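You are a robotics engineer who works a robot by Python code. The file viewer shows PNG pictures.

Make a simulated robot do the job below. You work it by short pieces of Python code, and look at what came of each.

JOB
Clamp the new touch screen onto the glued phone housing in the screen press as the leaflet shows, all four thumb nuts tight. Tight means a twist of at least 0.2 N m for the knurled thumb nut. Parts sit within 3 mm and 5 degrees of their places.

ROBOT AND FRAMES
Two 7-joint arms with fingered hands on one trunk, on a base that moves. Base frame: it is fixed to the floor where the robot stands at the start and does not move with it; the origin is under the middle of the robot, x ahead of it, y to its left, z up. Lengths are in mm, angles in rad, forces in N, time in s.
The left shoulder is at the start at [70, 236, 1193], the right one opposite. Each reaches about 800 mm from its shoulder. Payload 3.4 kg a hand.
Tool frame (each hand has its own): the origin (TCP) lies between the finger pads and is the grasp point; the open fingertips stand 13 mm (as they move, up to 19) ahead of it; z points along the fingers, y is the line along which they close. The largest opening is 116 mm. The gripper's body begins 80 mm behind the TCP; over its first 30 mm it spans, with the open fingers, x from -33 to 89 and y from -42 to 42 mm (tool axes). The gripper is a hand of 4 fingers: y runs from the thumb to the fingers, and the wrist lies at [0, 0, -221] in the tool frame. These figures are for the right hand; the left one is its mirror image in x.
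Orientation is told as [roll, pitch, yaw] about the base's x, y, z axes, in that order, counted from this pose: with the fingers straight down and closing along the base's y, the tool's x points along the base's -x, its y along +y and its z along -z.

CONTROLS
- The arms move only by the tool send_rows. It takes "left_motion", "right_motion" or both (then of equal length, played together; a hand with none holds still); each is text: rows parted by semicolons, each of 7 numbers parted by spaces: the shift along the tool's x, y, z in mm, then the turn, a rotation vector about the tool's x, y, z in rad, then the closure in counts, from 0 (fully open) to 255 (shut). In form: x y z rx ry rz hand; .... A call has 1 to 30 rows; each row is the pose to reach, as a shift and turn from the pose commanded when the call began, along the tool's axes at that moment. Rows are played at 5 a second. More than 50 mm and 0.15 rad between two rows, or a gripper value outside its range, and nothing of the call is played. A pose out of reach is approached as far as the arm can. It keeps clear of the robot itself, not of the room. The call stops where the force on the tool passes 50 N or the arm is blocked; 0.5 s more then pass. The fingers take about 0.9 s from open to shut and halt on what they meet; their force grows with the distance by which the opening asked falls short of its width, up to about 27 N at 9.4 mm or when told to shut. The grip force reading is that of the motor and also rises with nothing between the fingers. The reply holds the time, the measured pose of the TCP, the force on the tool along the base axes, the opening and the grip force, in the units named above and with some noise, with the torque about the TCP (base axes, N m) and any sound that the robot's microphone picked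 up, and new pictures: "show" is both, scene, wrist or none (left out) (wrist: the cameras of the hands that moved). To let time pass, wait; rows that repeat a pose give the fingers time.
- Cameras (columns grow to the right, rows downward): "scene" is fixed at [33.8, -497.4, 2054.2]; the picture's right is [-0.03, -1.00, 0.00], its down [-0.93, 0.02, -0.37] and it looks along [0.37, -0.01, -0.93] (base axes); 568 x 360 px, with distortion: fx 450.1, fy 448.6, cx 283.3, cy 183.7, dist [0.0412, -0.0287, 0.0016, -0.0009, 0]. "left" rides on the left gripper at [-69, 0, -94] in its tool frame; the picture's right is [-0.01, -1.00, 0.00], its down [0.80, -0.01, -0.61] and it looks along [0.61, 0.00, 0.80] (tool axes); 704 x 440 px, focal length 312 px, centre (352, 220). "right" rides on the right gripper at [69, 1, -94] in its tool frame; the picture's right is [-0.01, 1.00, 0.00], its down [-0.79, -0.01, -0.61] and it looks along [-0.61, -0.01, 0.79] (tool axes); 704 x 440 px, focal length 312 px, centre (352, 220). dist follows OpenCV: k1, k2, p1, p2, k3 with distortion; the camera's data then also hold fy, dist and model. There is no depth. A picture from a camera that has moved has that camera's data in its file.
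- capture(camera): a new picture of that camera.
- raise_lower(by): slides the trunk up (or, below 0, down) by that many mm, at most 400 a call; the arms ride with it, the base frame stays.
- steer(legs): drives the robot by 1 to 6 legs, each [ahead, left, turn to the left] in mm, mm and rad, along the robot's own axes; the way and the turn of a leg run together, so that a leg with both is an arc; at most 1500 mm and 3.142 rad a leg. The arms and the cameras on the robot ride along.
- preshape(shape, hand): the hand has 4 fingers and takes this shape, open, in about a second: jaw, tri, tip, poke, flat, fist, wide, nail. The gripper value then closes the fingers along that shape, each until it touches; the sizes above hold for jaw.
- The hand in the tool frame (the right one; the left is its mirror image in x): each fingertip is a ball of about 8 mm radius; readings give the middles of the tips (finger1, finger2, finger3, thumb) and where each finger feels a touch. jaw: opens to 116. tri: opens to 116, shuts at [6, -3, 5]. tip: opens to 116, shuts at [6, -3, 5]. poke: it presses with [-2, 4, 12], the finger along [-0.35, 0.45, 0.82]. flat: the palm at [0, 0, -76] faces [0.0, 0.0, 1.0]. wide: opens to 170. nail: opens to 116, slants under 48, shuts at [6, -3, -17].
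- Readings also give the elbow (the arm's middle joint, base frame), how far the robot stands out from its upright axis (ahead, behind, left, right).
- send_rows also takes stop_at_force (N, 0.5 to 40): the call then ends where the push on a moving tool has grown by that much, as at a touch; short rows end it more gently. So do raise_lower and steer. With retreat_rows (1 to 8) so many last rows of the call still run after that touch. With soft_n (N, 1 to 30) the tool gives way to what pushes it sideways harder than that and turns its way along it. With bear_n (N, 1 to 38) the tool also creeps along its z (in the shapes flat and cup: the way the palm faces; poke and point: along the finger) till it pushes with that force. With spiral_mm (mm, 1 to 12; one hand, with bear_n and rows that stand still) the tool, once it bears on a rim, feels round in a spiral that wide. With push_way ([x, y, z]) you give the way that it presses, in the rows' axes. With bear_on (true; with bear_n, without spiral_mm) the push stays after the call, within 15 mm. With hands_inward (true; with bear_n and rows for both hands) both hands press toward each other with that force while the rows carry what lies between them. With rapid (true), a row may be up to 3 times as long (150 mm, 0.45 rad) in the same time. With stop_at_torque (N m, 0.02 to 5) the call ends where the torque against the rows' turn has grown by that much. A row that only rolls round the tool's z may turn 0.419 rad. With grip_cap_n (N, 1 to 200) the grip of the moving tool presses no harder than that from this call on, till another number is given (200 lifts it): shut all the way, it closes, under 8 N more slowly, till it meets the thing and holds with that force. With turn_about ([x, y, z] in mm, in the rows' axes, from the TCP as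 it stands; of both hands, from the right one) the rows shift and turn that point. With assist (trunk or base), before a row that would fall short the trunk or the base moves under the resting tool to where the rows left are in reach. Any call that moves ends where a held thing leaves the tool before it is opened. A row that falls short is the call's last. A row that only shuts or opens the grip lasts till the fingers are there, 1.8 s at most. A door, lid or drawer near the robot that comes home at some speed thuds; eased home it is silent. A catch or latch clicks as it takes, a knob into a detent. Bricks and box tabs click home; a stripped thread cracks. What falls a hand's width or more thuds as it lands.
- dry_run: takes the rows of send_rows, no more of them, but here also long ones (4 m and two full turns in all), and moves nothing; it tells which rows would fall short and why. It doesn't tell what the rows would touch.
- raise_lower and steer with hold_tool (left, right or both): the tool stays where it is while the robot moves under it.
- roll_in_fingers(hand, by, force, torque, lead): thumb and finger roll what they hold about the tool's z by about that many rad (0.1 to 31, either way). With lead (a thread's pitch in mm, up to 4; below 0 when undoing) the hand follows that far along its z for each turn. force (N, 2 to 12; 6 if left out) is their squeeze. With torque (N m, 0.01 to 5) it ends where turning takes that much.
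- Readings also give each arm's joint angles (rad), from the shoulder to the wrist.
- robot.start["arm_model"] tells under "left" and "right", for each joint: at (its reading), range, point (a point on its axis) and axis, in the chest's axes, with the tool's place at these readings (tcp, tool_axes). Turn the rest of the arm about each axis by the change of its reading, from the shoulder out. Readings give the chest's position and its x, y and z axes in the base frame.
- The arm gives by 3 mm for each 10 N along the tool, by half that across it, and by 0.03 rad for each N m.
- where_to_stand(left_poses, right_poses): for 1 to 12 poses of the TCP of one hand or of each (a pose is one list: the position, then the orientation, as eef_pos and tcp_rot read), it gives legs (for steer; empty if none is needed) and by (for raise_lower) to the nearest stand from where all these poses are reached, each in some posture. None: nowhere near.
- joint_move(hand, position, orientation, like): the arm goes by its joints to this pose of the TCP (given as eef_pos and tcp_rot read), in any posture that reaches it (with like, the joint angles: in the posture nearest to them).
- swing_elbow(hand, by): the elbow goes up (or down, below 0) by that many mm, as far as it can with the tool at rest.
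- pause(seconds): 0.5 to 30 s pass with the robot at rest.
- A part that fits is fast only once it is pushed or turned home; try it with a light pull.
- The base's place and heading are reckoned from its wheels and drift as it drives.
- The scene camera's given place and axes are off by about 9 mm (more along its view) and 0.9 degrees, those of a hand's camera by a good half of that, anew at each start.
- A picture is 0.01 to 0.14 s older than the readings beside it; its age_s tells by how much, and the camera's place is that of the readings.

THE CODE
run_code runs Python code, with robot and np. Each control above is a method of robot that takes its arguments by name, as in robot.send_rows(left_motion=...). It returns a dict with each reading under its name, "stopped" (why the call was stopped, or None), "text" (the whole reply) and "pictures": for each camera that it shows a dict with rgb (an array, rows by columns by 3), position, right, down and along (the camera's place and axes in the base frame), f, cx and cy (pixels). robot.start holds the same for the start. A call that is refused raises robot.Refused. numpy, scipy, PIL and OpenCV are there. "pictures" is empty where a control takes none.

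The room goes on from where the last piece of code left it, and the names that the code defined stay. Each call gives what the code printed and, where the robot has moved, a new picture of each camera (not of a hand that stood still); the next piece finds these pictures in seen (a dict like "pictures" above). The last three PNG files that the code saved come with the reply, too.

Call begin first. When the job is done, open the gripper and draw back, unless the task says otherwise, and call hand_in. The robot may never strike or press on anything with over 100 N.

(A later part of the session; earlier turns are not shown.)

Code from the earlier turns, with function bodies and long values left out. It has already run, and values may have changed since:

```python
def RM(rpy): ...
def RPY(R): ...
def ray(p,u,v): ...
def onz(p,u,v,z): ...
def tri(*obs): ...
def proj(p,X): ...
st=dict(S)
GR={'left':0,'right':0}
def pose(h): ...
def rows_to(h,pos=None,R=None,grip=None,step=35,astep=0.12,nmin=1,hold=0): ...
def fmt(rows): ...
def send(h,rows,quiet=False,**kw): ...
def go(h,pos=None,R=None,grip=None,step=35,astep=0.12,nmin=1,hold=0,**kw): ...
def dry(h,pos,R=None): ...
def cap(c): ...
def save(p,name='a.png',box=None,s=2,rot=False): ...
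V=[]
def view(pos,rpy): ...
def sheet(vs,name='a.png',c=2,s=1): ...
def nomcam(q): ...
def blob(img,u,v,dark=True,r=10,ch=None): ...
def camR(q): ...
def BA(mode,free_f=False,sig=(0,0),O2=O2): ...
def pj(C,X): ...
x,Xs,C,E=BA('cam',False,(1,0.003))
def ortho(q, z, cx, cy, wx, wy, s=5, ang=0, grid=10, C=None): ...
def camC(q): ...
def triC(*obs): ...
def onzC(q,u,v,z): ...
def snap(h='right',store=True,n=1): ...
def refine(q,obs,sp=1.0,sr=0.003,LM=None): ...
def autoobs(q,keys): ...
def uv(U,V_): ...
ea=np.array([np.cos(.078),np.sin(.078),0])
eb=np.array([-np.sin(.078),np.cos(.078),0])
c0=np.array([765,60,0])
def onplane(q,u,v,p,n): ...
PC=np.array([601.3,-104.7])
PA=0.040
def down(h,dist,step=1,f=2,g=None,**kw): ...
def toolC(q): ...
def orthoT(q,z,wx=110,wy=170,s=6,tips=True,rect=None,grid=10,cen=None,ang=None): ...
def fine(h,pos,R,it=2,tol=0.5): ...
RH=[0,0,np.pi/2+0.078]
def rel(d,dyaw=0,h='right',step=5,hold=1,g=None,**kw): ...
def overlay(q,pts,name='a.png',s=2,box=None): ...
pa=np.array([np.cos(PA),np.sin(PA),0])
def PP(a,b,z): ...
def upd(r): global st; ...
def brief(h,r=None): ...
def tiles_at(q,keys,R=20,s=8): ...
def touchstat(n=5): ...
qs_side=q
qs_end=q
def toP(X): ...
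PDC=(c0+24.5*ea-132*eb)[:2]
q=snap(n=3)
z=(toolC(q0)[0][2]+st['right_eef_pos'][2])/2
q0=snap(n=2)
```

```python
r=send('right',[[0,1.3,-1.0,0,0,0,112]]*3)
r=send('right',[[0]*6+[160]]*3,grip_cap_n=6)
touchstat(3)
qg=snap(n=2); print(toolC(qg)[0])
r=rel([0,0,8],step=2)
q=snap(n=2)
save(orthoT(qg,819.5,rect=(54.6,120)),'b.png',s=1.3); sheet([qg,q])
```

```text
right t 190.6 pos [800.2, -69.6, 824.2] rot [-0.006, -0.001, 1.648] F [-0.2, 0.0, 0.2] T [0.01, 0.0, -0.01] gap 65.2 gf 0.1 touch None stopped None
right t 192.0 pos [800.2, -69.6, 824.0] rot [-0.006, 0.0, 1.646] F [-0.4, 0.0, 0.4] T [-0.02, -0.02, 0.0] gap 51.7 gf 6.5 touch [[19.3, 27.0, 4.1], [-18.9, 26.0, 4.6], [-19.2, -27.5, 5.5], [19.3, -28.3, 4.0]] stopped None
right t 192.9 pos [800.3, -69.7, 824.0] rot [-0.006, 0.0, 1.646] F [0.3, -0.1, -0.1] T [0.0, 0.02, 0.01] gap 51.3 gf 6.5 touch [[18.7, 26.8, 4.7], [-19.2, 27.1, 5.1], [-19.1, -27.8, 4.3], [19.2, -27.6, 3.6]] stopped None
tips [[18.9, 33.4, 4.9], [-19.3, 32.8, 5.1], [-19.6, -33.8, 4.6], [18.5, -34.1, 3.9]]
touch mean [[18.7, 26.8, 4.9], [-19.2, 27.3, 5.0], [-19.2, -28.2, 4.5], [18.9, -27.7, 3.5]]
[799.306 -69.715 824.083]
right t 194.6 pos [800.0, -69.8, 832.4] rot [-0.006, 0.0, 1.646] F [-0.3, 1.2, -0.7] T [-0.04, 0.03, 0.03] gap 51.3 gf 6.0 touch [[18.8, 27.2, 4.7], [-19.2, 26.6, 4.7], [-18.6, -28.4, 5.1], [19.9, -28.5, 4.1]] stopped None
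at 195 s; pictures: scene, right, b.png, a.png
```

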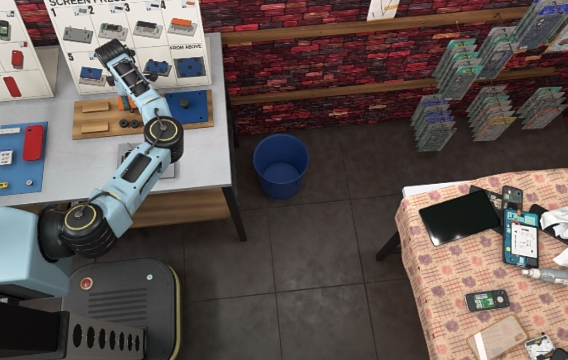

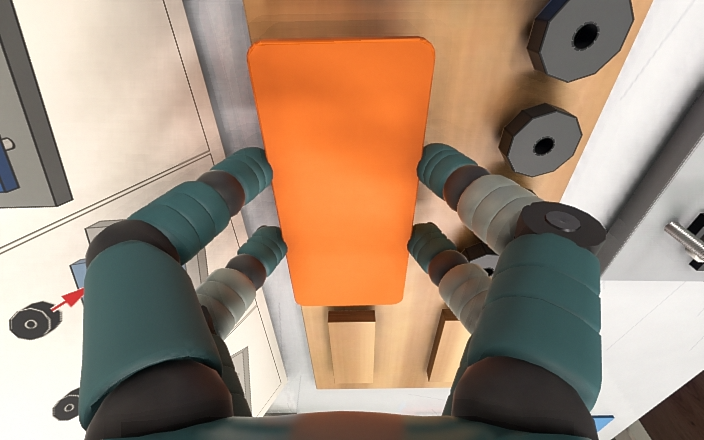

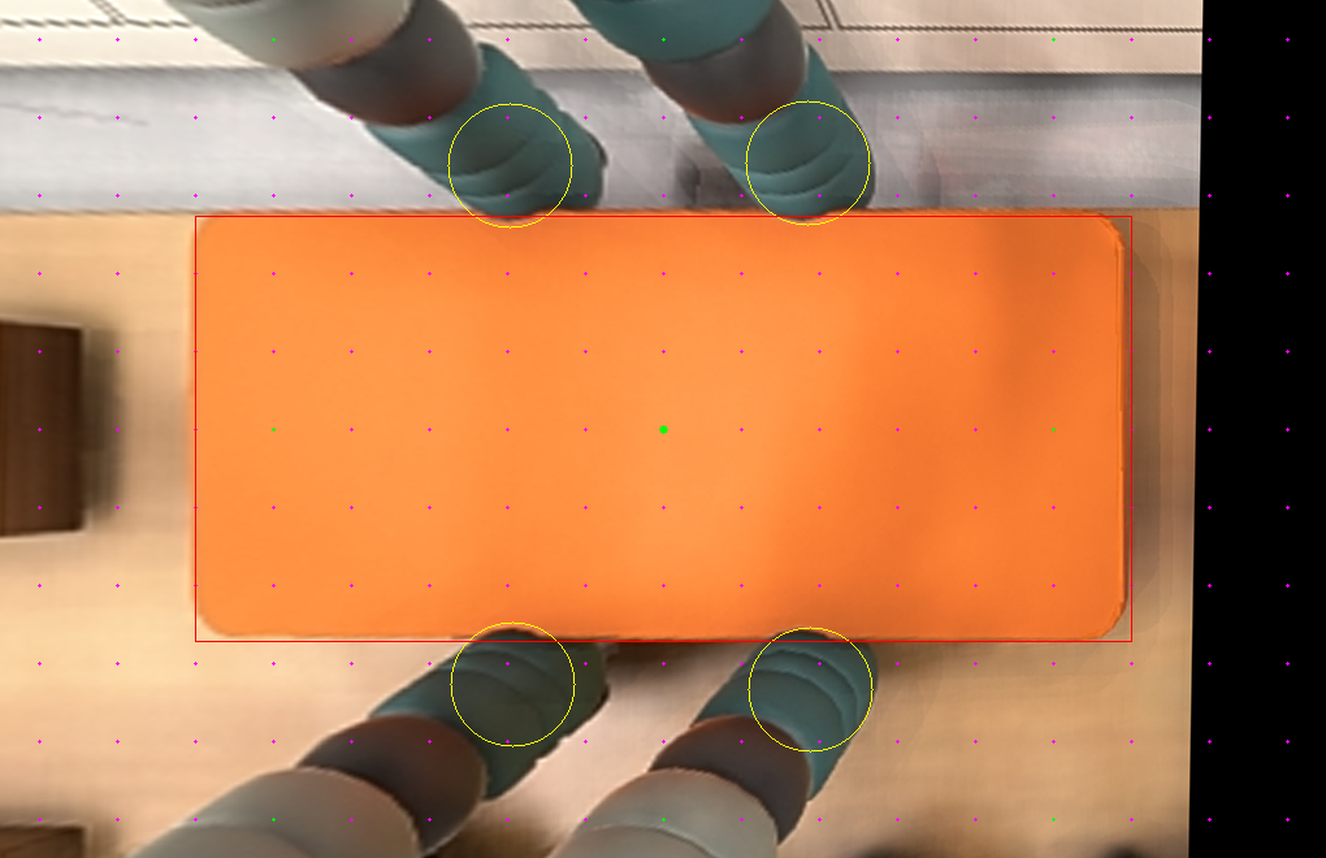

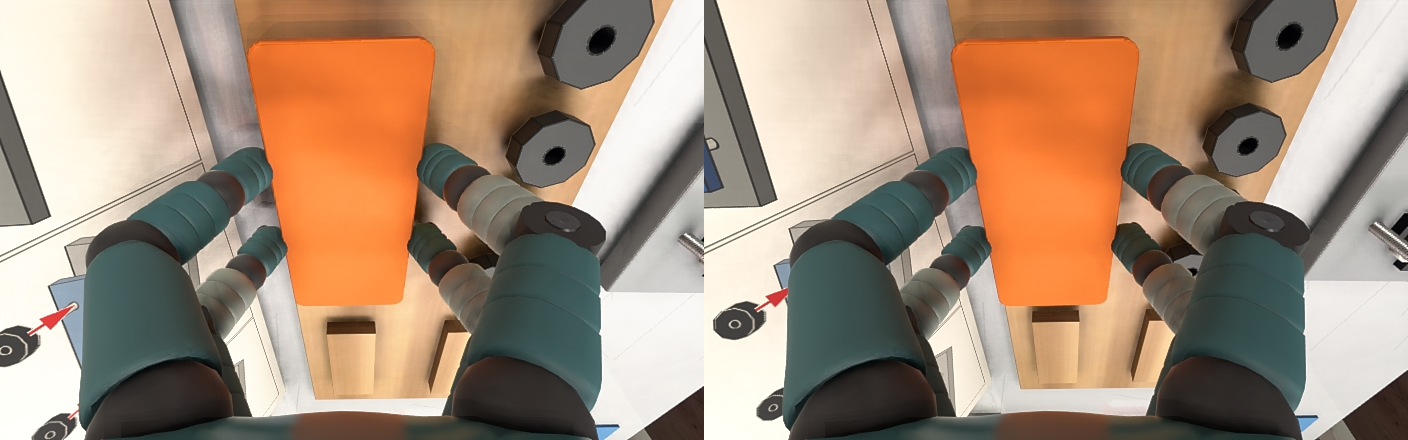

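```python
RD=[-0.004,0,np.pi/2+PA+0.005]
rel([0,0,50],step=10,quiet=True)
tg=PC+np.array([0.0,0.4])
go('right',[*tg,882],RD,step=18,hold=1)
go('right',[*tg,850],RD,step=8,hold=2)
rel([tg[0]-st['right_eef_pos'][0],tg[1]-st['right_eef_pos'][1],-13],step=3,hold=2)
q=snap(n=2); brief('right'); print(toolC(q)[0])
sheet(tiles_at(q,['SFR','SNR','N2']),'b.png',c=4)
save(orthoT(q,toolC(q)[0][2]-4.6,rect=(54.6,119.6),cen=PC,ang=PA,tips=False),s=1.3)
```

```text
right t 199.6 pos [601.2, -105.5, 883.9] rot [0.0, 0.002, 1.62] F [0.1, 0.9, -0.3] T [0.0, 0.02, 0.0] gap 51.3 gf 5.7 touch [[19.2, 26.7, 5.3], [-19.0, 27.2, 5.2], [-18.9, -27.4, 4.5], [19.2, -28.0, 3.5]] stopped None
right t 201.1 pos [601.4, -104.0, 848.3] rot [-0.002, 0.002, 1.62] F [0.7, -0.3, -0.2] T [0.03, 0.0, 0.03] gap 51.3 gf 6.2 touch [[18.6, 27.2, 5.5], [-19.2, 27.2, 4.9], [-19.5, -27.9, 5.4], [18.6, -28.1, 4.6]] stopped None
right t 202.5 pos [601.9, -103.3, 837.1] rot [-0.004, 0.002, 1.619] F [0.2, 0.2, -0.2] T [-0.01, 0.04, -0.01] gap 51.3 gf 6.1 touch [[19.8, 26.9, 5.2], [-20.2, 26.4, 4.7], [-19.4, -28.1, 4.4], [19.1, -28.3, 4.0]] stopped None
right t 203.2 pos [601.9, -103.3, 837.1] rot [-0.004, 0.002, 1.619] F [0.3, 0.4, 0.8] T [0.0, -0.03, 0.0] gap 51.3 gf 5.5 touch [[18.9, 27.2, 4.9], [-19.3, 26.8, 4.5], [-19.7, -27.6, 4.7], [19.2, -27.8, 3.6]] stopped None
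[ 601.786 -105.252  836.567]
at 203 s; pictures: scene, right, b.png, a.png
```

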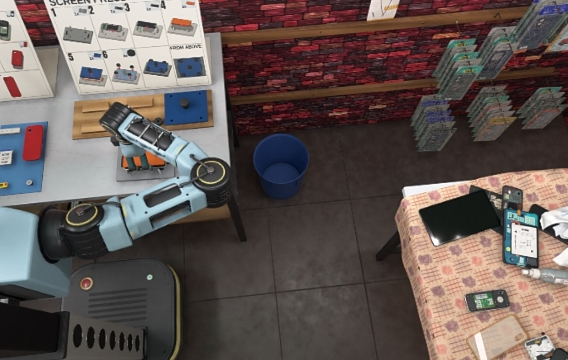

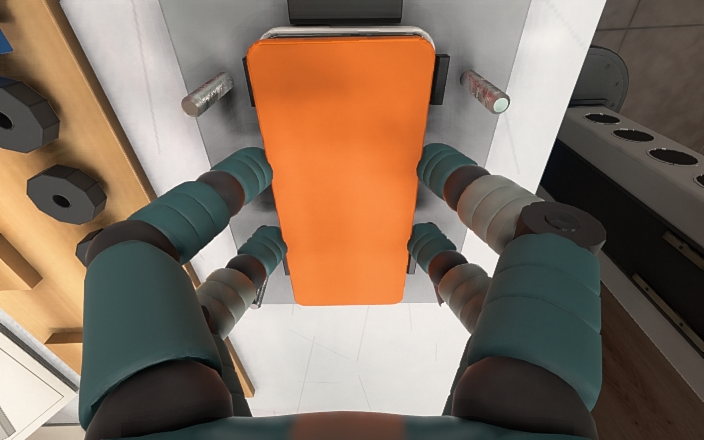

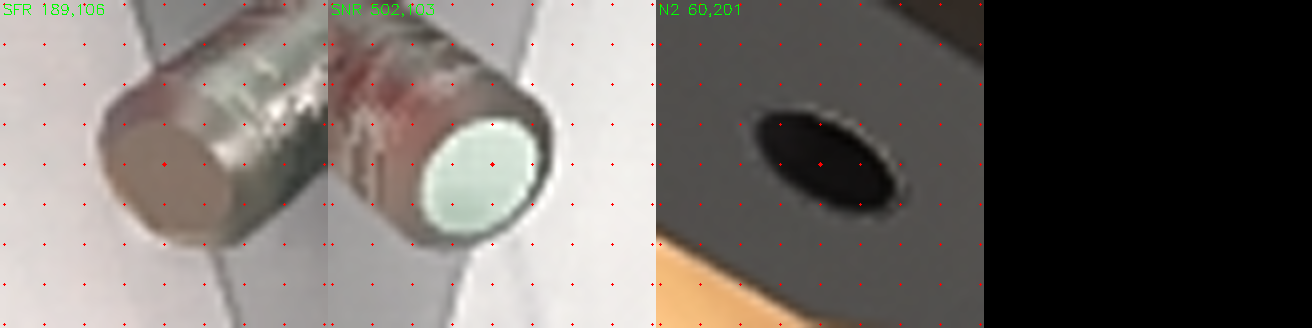

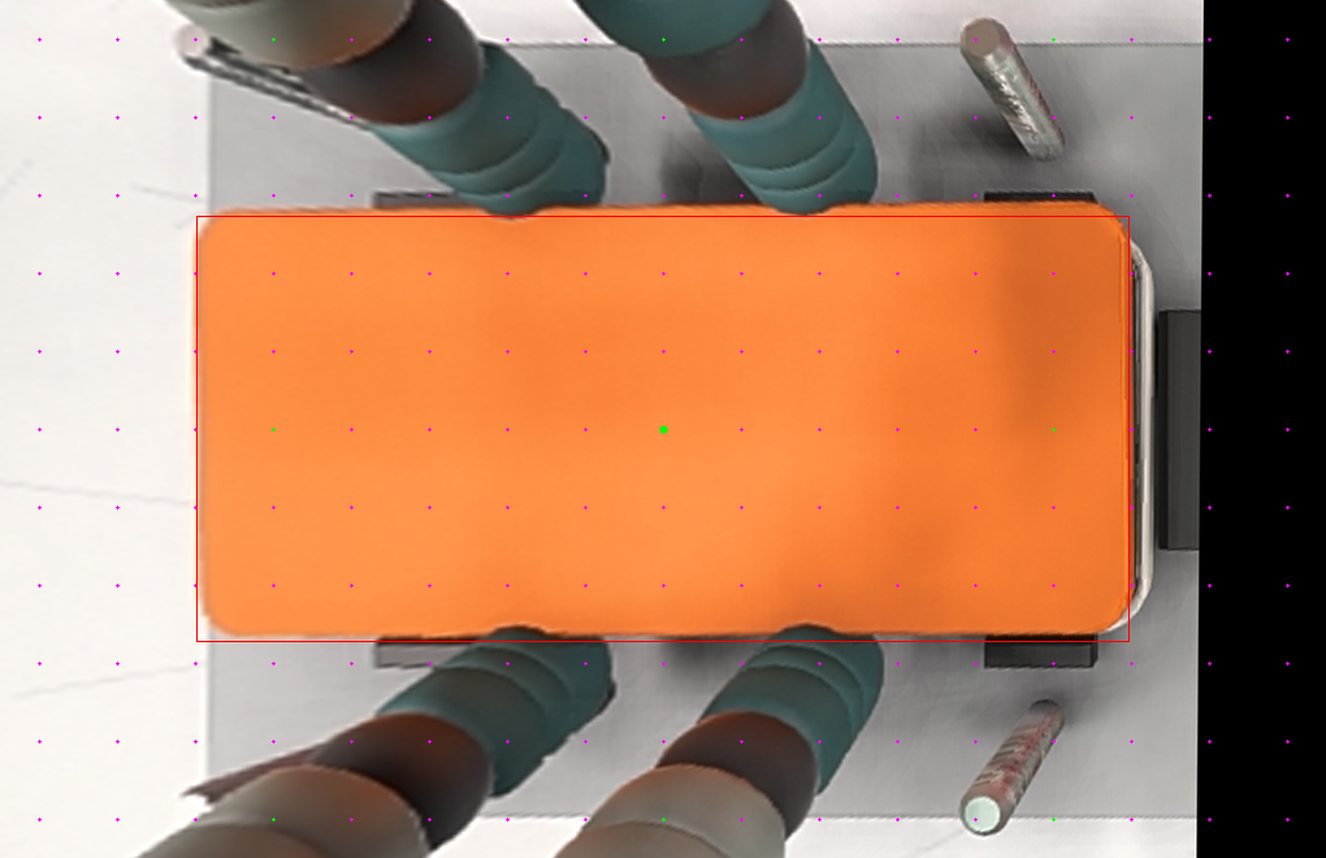

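```python
r=rel(-1.3*pa+[0,0,-3],dyaw=-0.005,step=1,hold=2)
r=down('right',7,0.6,2.5)
q=snap(n=2); print(toolC(q)[0])
save(orthoT(q,toolC(q)[0][2]-4.6,rect=(54.6,119.6),cen=PC,ang=PA,tips=False),s=1.3)
```

```text
right t 204.5 pos [600.4, -105.1, 834.3] rot [-0.003, 0.001, 1.611] F [-0.5, 0.1, -0.6] T [-0.02, 0.02, 0.04] gap 51.3 gf 5.5 touch [[19.1, 27.6, 4.9], [-18.9, 26.9, 4.8], [-18.9, -28.0, 4.6], [19.3, -28.1, 3.8]] stopped None
right t 206.9 pos [600.0, -104.5, 831.0] rot [-0.005, 0.001, 1.611] F [1.0, 0.1, 1.9] T [0.0, -0.04, -0.02] gap 51.2 gf 5.8 touch [[19.0, 27.3, 4.6], [-18.7, 26.7, 4.4], [-18.8, -28.1, 4.9], [19.2, -28.5, 4.5]] stopped stopped in row 10 (right hand): the force on the tool changed by as much as was asked; the commanded pose now lies on the row's line, as far along as the tool got
[ 600.606 -104.709  832.06 ]
at 208 s; pictures: scene, right, a.png
```

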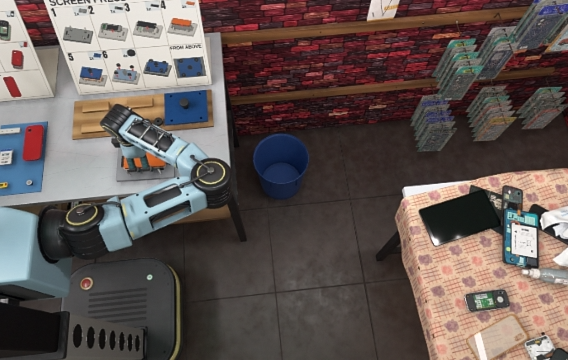

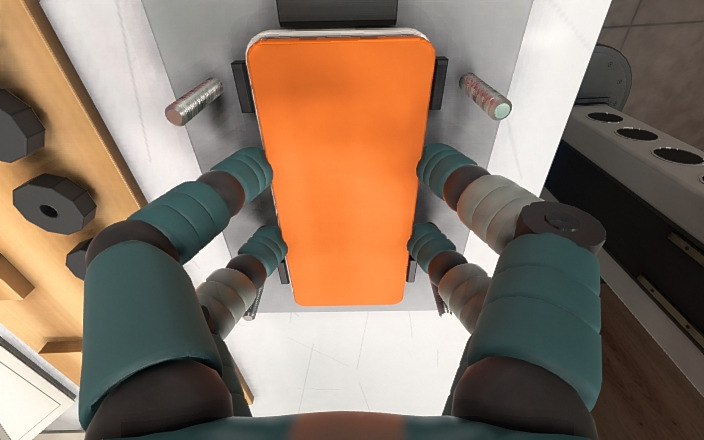

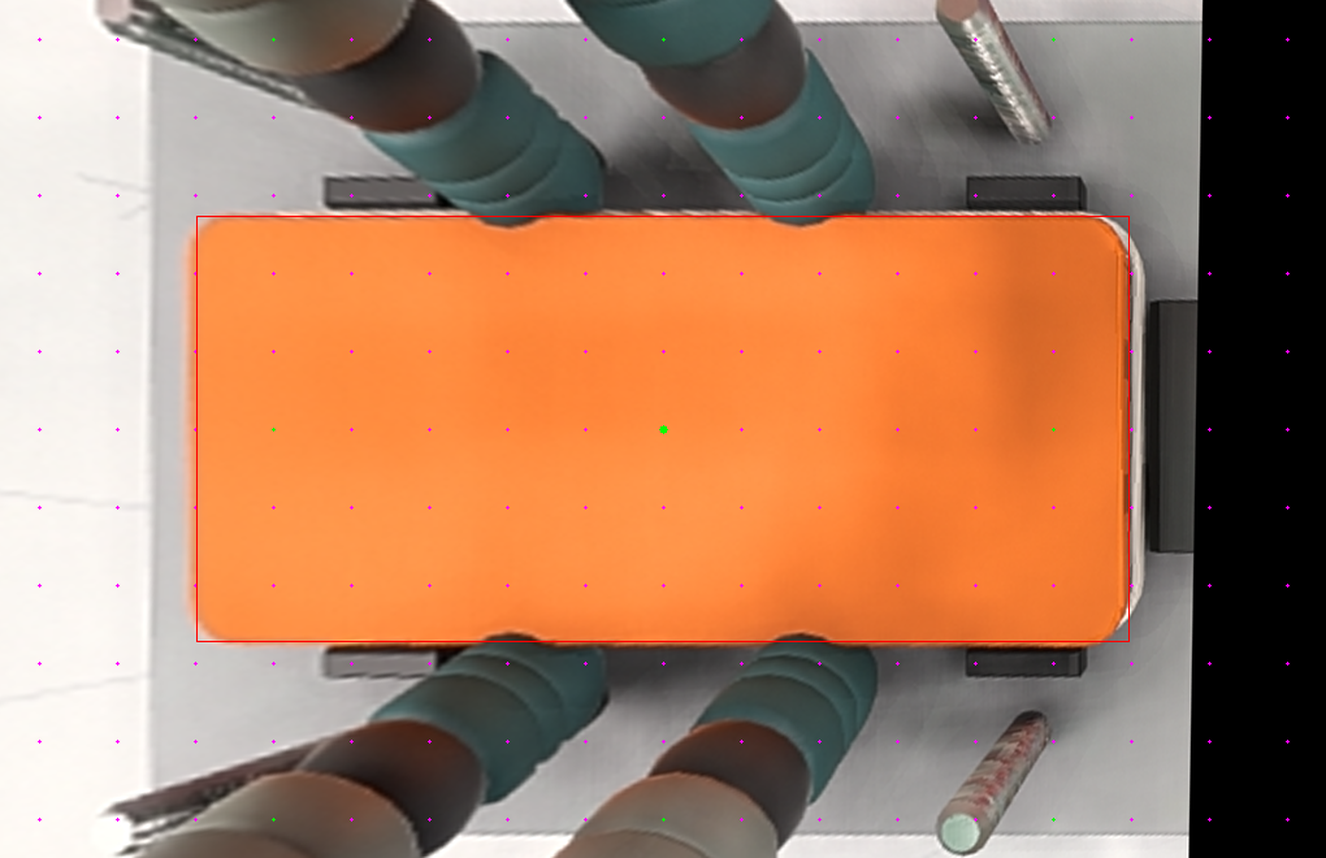

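```python
r=send('right',[[0,-0.4,0.3,0,0,0,160]]*2+[[0,-0.4,0.3,0,0,0,g] for g in (145,138,132,126,120,112,112)])
rel([0,0,30],step=6,quiet=True)
go('right',[PC[0],PC[1]-10,880],[0,0.25,np.pi/2+PA],hold=1)
q=snap(n=2); qp_top=q
sheet(tiles_at(q,['SFR','SNR','SFL','SNL'],R=12,s=10),'a.png',c=4)
save(orthoT(q,825,rect=(54.6,119.6),cen=PC,ang=PA,tips=False),'b.png',s=1.2)
```

```text
right t 210.0 pos [599.9, -104.4, 830.5] rot [-0.003, 0.001, 1.611] F [0.8, 0.8, 0.7] T [0.02, 0.01, -0.04] gap 64.0 gf 0.1 touch None stopped None
right t 212.8 pos [601.3, -112.7, 881.3] rot [-0.004, 0.247, 1.609] F [-0.2, 0.2, -0.2] T [0.01, -0.01, 0.0] gap 64.1 gf 0.0 touch None stopped None
at 213 s; pictures: scene, right, a.png, b.png
```

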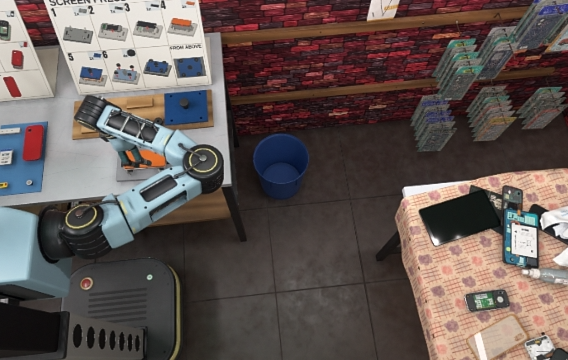

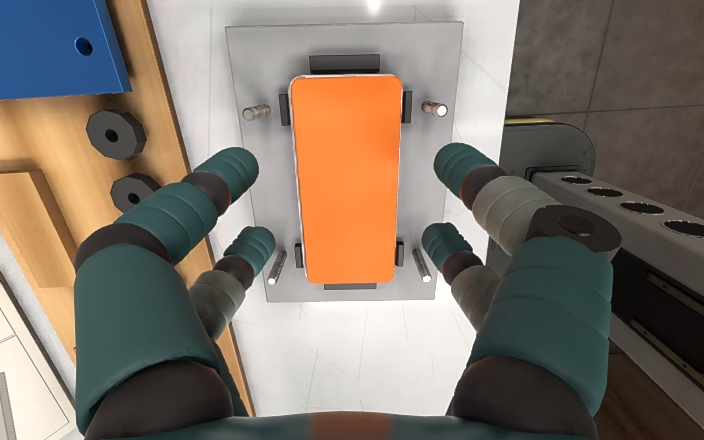

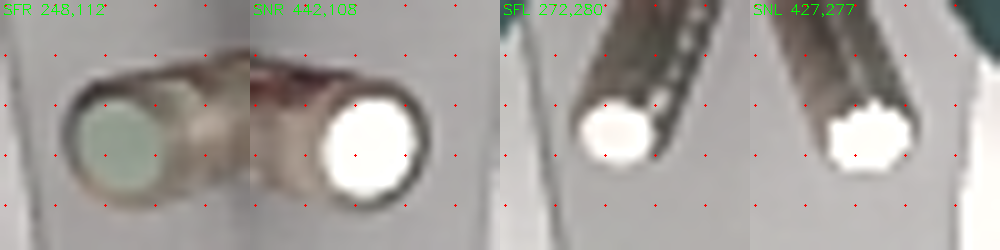

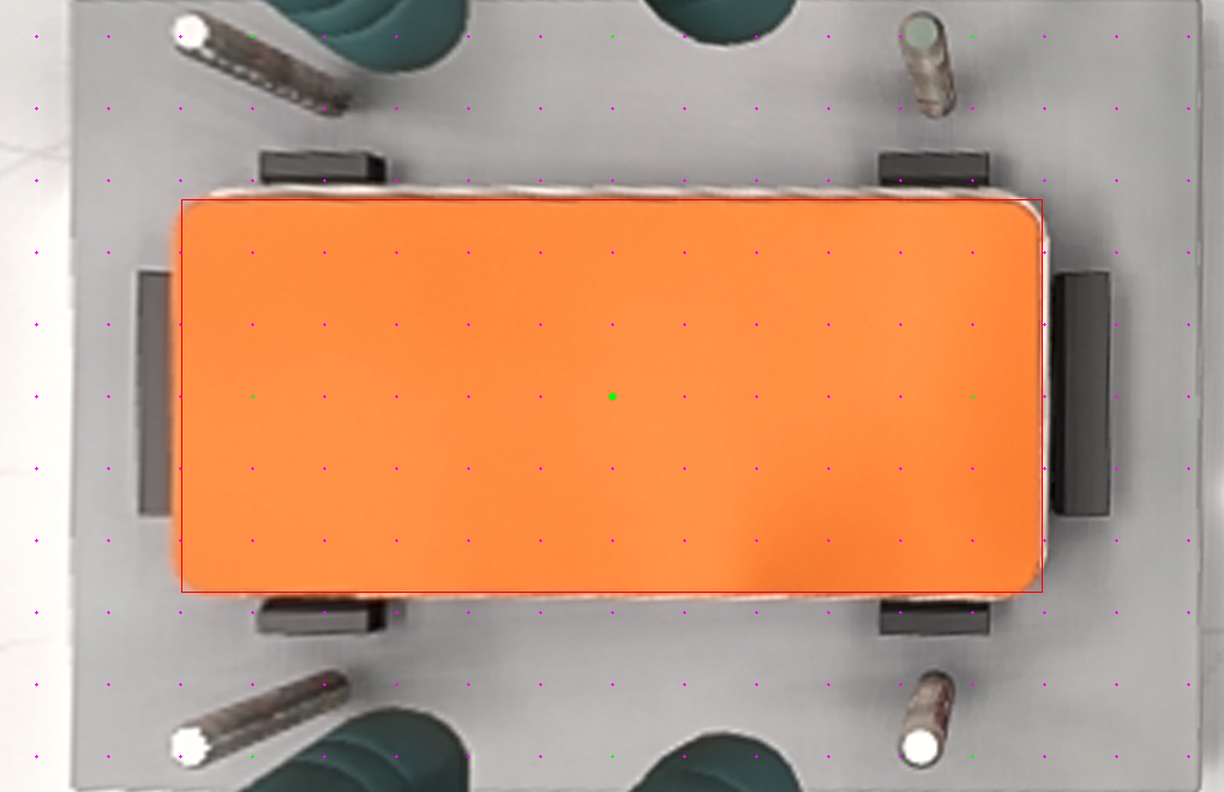

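```python
kt=triC((V[3],323,236),(V[8],321,334),(V[9],453,291),(V[10],358,384)); print(kt)
HCn=np.mean([Xs[k] for k in ('H1','H2','H3','H4')],0); print(HCn)
d=(Xs['H2']-Xs['H1']+Xs['H4']-Xs['H3'])/2; e=(Xs['H1']-Xs['H3']+Xs['H2']-Xs['H4'])/2
print(np.arctan2(d[1],d[0]),np.arctan2(-e[0],e[1]),np.linalg.norm(d),np.linalg.norm(e))
PLA=0.078
sheet([ortho(V[3],822.5,*HCn[:2],130,150,s=4.5,ang=PLA),ortho(V[3],kt[0][2],*HCn[:2],130,150,s=4.5,ang=PLA)],'a.png')
im=qs_side['rgb'].copy(); 
overlay(qs_side,[[*HCn[:2],z] for z in range(820,865,5)],'b.png',s=5,box=(0,100,200,260))
```

```text
(array([ 776.976, -217.16 ,  847.611]), [0.3, 0.4, 1.2, 0.7])
[ 776.207 -216.599  822.45 ]
0.07863707914878816 0.07833925969507867 87.77744773749978 89.72008301886824
at 213 s; pictures: a.png, b.png
```

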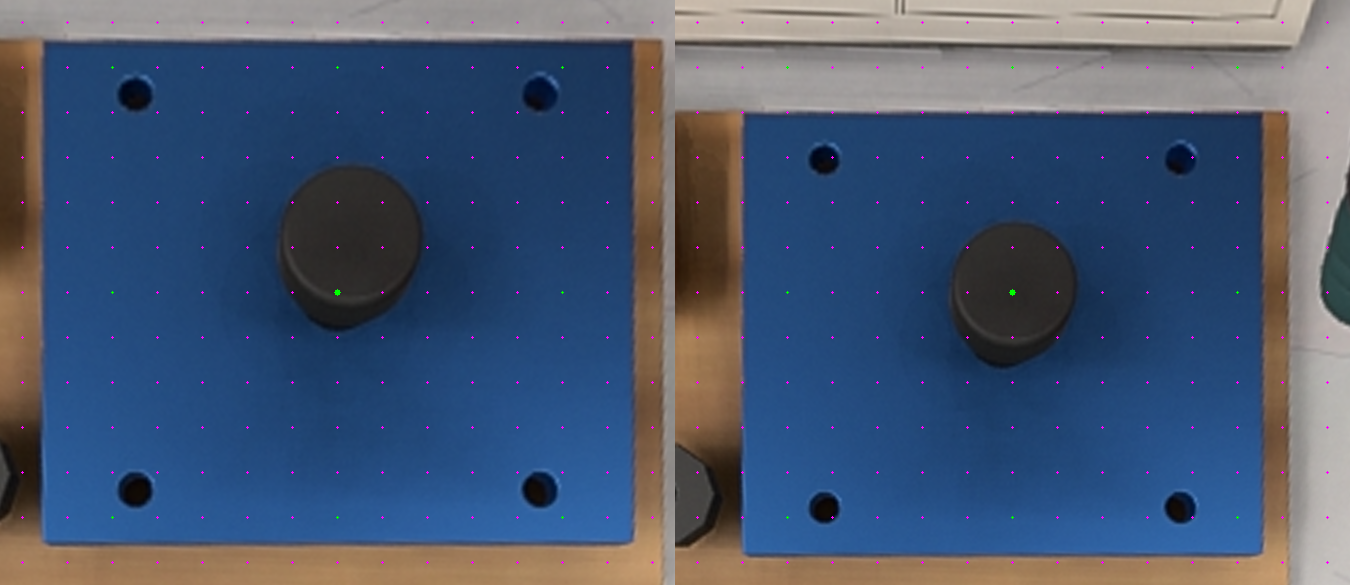

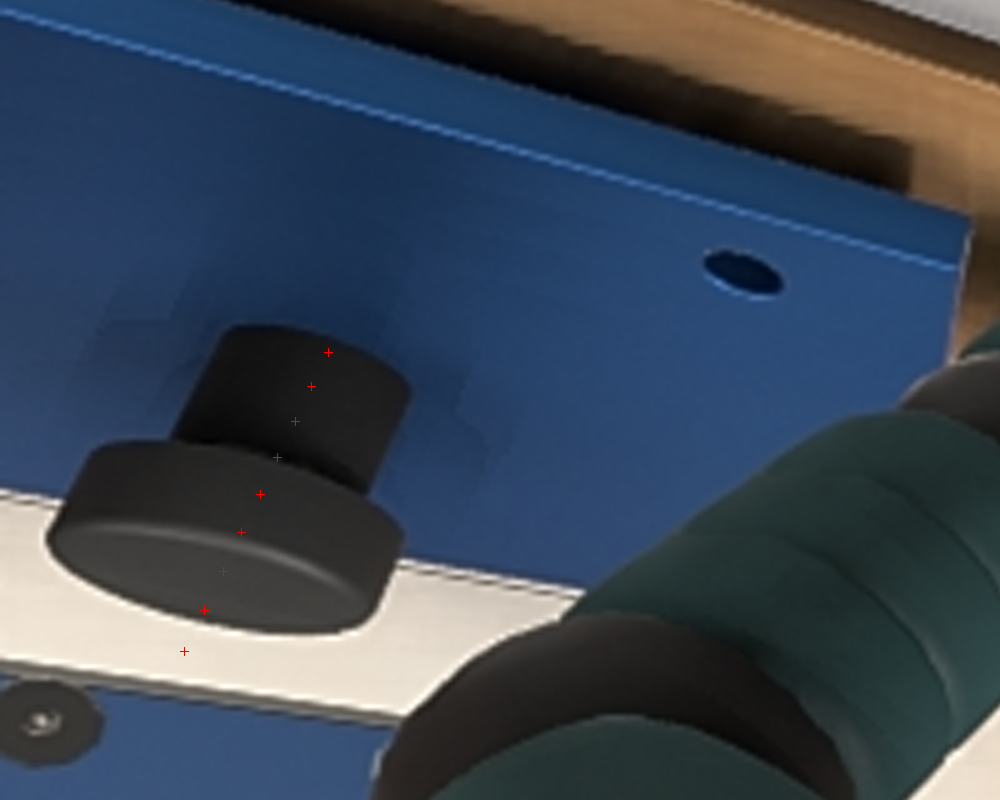

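```python
go('right',[690,-170,920],[0,0,1.62],hold=1)
ims=[]
for sh in ('tri','tip','nail'):
    r=upd(robot.preshape(shape=sh,hand='right')); GR['right']=0
    print(sh,st['right_fingertips'],st['right_eef_pos'])
    for g in (120,160,190,220):
        send('right',[[0]*6+[g]]*2,quiet=True,grip_cap_n=200); print('  ',g,st['right_finger_gap'],st['right_fingertips'])
        if g==190: ims.append(snap(store=False))
sheet(ims,'a.png')
```

```text
right t 214.7 pos [689.8, -171.8, 918.5] rot [0.006, -0.001, 1.622] F [-0.3, 0.2, -0.3] T [0.0, -0.03, -0.01] gap 64.1 gf 0.1 touch None stopped None
tri [[19.7, 65.4, 6.1], [-19.3, 65.1, 5.9], [-18.4, -65.1, 5.0], [19.2, -65.2, 4.8]] [689.8, -171.8, 918.2]
   120 60.4 [[18.7, 39.0, 5.4], [-18.5, 37.9, 5.4], [-18.7, -37.6, 5.1], [18.8, -38.2, 5.1]]
   160 42.7 [[19.0, 29.2, 5.3], [-19.2, 29.2, 5.5], [-18.7, -28.8, 5.9], [18.3, -30.0, 4.9]]
   190 28.7 [[18.5, 22.0, 5.1], [-19.4, 22.3, 5.6], [-19.4, -23.1, 5.3], [17.9, -22.5, 4.8]]
   220 17.9 [[19.4, 16.4, 3.5], [-18.3, 16.2, 4.2], [-19.1, -15.9, 3.7], [18.6, -16.4, 3.4]]
tip [[19.2, 63.8, 5.3], [-18.6, 63.6, 4.5], [-18.9, -64.2, 5.6], [18.7, -64.6, 5.2]] [689.8, -171.8, 918.2]
   120 60.5 [[19.5, 37.5, 3.5], [-18.5, 37.6, 4.4], [-19.2, -38.2, 4.7], [18.9, -39.0, 5.0]]
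   160 42.7 [[19.6, 28.7, 5.2], [-18.4, 28.6, 4.7], [-19.4, -28.8, 5.2], [18.6, -28.9, 5.7]]
   190 28.2 [[19.4, 21.4, 5.1], [-18.8, 22.2, 4.7], [-18.9, -22.3, 3.7], [19.6, -22.8, 5.1]]
   220 15.4 [[19.1, 15.4, 4.0], [-18.1, 14.2, 3.9], [-19.5, -16.4, 4.3], [19.2, -15.5, 5.8]]
nail [[19.7, 64.6, 6.5], [-18.8, 63.5, 5.8], [-19.1, -63.9, 4.9], [19.2, -64.9, 5.0]] [689.8, -171.8, 918.2]
   120 61.4 [[19.4, 37.7, -4.0], [-19.7, 38.3, -4.7], [-19.0, -38.0, -5.3], [18.6, -38.2, -4.8]]
   160 40.8 [[18.9, 25.7, -15.3], [-19.6, 24.8, -15.0], [-19.3, -25.3, -15.4], [18.9, -26.4, -14.7]]
   190 29.2 [[19.2, 22.3, -18.5], [-18.6, 22.4, -18.4], [-19.3, -21.5, -17.8], [18.4, -23.4, -17.1]]
   220 15.3 [[19.3, 14.0, -18.7], [-18.8, 13.7, -19.2], [-18.9, -13.7, -19.1], [19.8, -14.8, -17.7]]
at 236 s; pictures: scene, right, a.png
```

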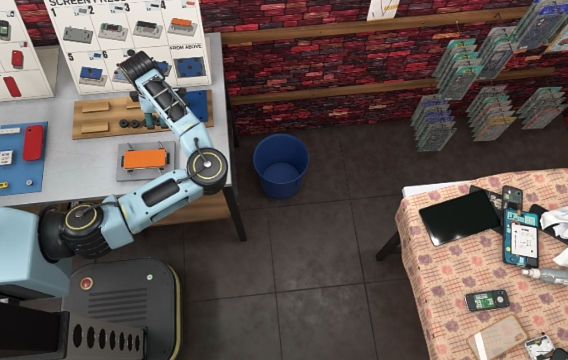

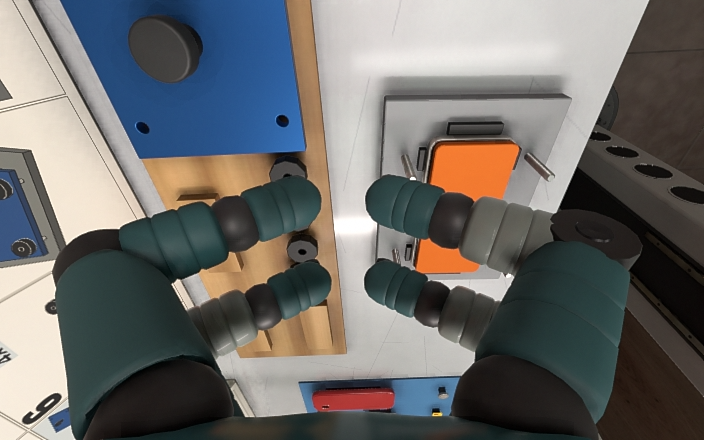

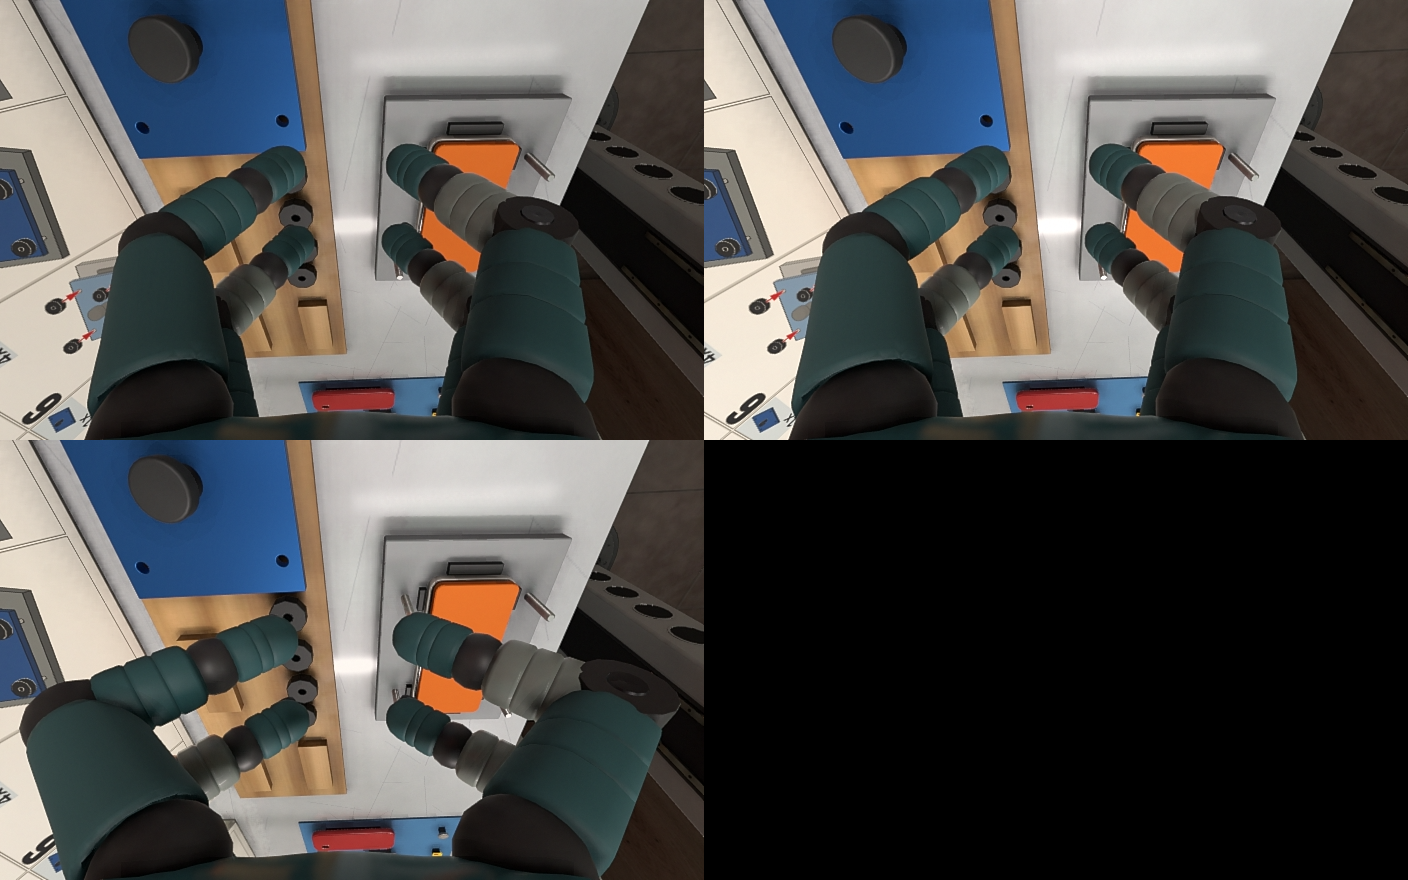

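```python
r=upd(robot.preshape(shape='wide',hand='right')); GR['right']=0
print(st['right_finger_gap'],st['right_fingertips'])
for g in (40,60,70,85,100):
    send('right',[[0]*6+[g]]*2,quiet=True); print('  ',g,st['right_finger_gap'],st['right_fingertips'])
send('right',[[0]*6+[68]]*2); print(st['right_fingertips'])
```

```text
165.9 [[19.0, 89.2, -9.2], [-19.3, 88.7, -10.9], [-19.4, -88.6, -10.2], [19.3, -93.4, -11.6]]
   40 142.5 [[18.8, 80.2, -4.2], [-18.9, 80.3, -4.1], [-20.2, -79.8, -4.3], [18.7, -80.0, -4.3]]
   60 129.9 [[19.3, 73.5, 1.3], [-18.8, 73.0, 0.6], [-18.0, -73.0, 0.9], [18.8, -73.0, 1.1]]
   70 122.0 [[19.7, 69.0, 1.8], [-19.3, 67.9, 2.5], [-18.1, -68.2, 3.1], [19.0, -69.7, 2.5]]
   85 112.7 [[19.3, 65.0, 4.2], [-19.0, 64.2, 3.8], [-18.6, -65.2, 3.7], [19.7, -64.3, 4.8]]
   100 104.1 [[18.7, 58.7, 4.9], [-19.2, 59.1, 5.1], [-18.8, -58.6, 4.7], [19.5, -60.2, 5.0]]
right t 243.1 pos [689.8, -171.8, 918.2] rot [0.006, 0.0, 1.622] F [-0.2, -0.4, -0.2] T [-0.03, 0.0, 0.02] gap 122.5 gf 0.0 touch None stopped None
[[18.7, 68.8, 2.4], [-18.8, 70.5, 2.1], [-18.9, -71.0, 1.7], [18.5, -70.8, 1.9]]
at 243 s; pictures: scene, right
```

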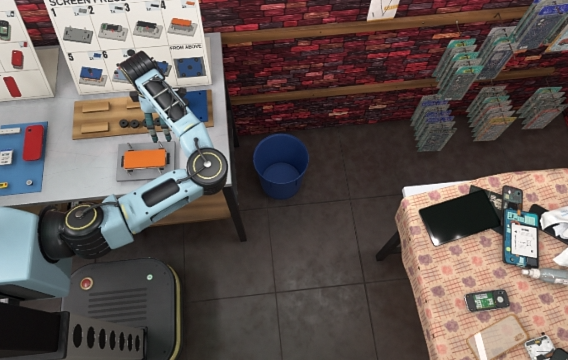

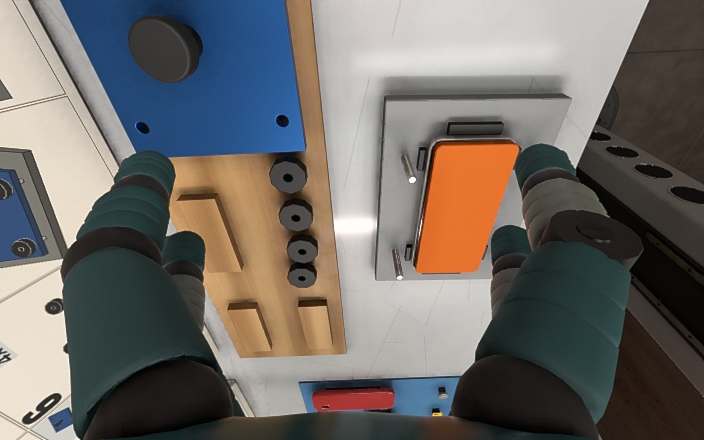

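```python
tg=HCn[:2]+[0.5,0.8]
dry('right',[*tg,824],RH)
go('right',[*tg,900],RH,quiet=True)
go('right',[*tg,850],RH,step=10,hold=2)
q=snap(n=2); print(toolC(q)[0],st['right_joint angles']); save(orthoT(q,822.5,wx=170,rect=(111,131)),s=1.1)
```

```text
every row is in reach
right fingertips at the last pose, as now bent (base frame): [[708.0, -240.0, 823.0], [704.0, -202.0, 823.0], [846.0, -191.0, 823.0], [849.0, -229.0, 823.0]]
right t 246.0 pos [777.7, -215.9, 851.1] rot [-0.001, 0.002, 1.645] F [-1.4, -0.1, -0.7] T [-0.02, -0.01, 0.02] gap 122.3 gf 0.1 touch None stopped None
[ 778.176 -215.517  849.97 ] [1.271, 0.972, -1.274, 1.299, 1.395, -1.566, -2.845]
at 247 s; pictures: scene, right, a.png
```

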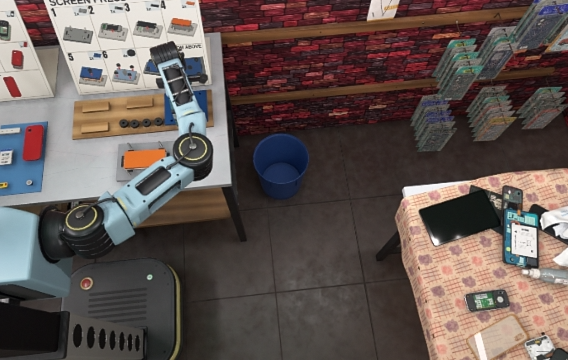

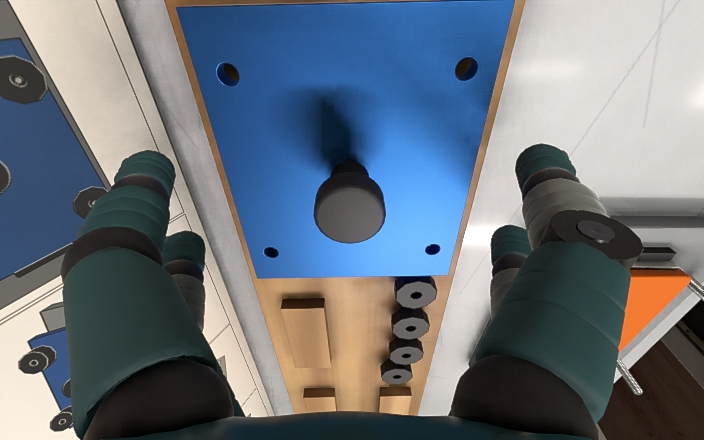

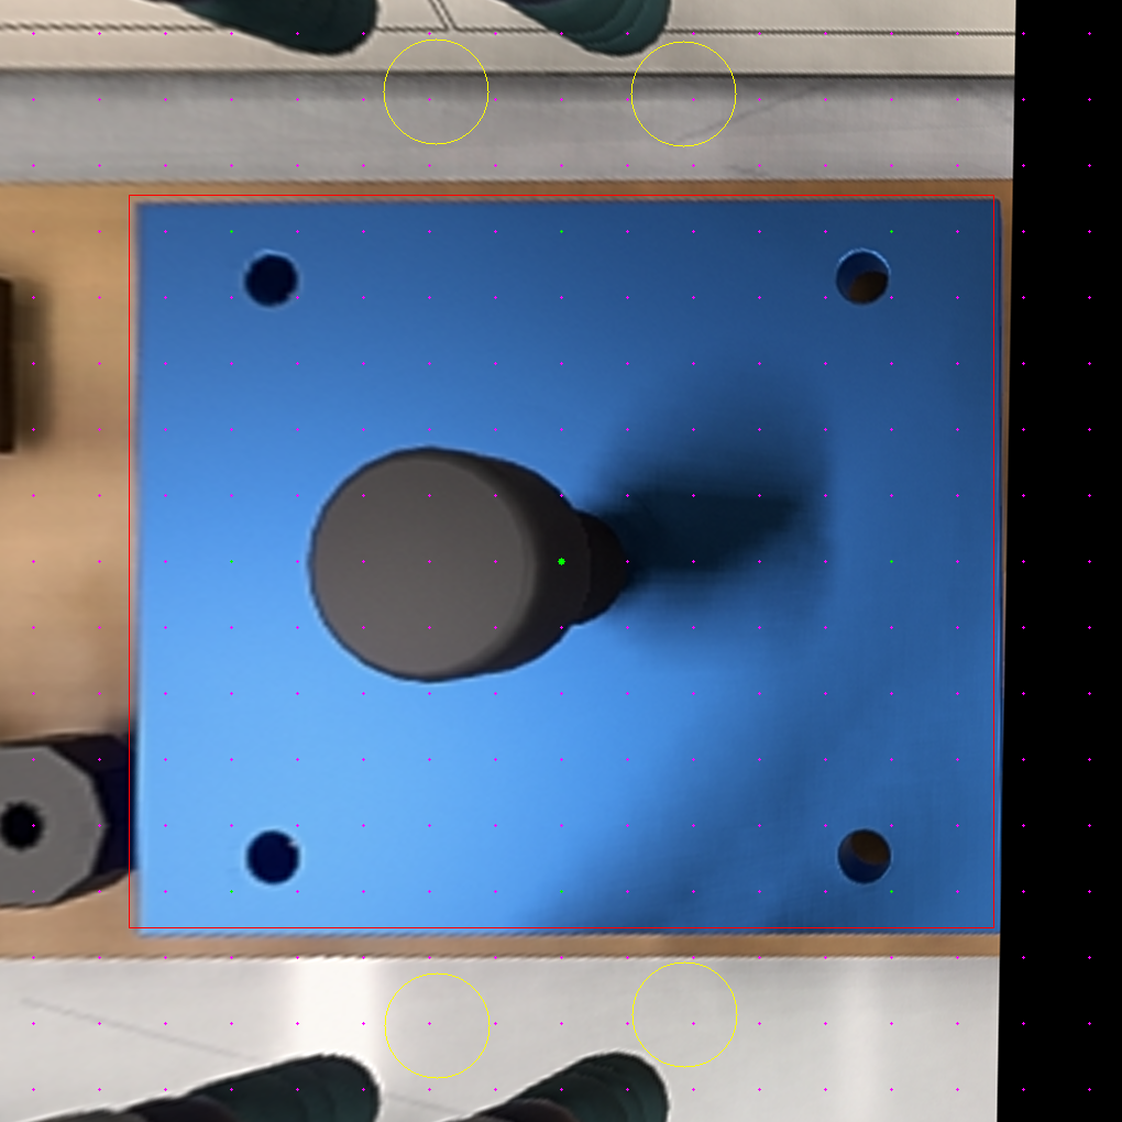

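```python
r=rel(-0.9*ea-1.0*eb+[0,0,-17],step=4,hold=2,stop_at_force=5)
q0=snap(); z=(toolC(q0)[0][2]+st['right_eef_pos'][2])/2
r=rel([0,0,824.8-z],step=1.5,stop_at_force=4,hold=2)
q0=snap(n=2); print(toolC(q0)[0]); save(orthoT(q0,822.5,wx=170,rect=(111,131)),s=1.1)
```

```text
right t 248.2 pos [777.2, -217.7, 833.5] rot [-0.003, 0.002, 1.645] F [-0.7, 0.2, -0.4] T [0.0, 0.04, 0.0] gap 122.3 gf 0.0 touch None stopped None
right t 250.4 pos [777.3, -215.6, 825.0] rot [-0.003, 0.002, 1.645] F [-0.4, 0.9, 0.7] T [-0.01, 0.01, 0.01] gap 122.3 gf 0.1 touch None stopped None
[ 775.66  -215.969  824.878]
at 251 s; pictures: scene, right, a.png
```

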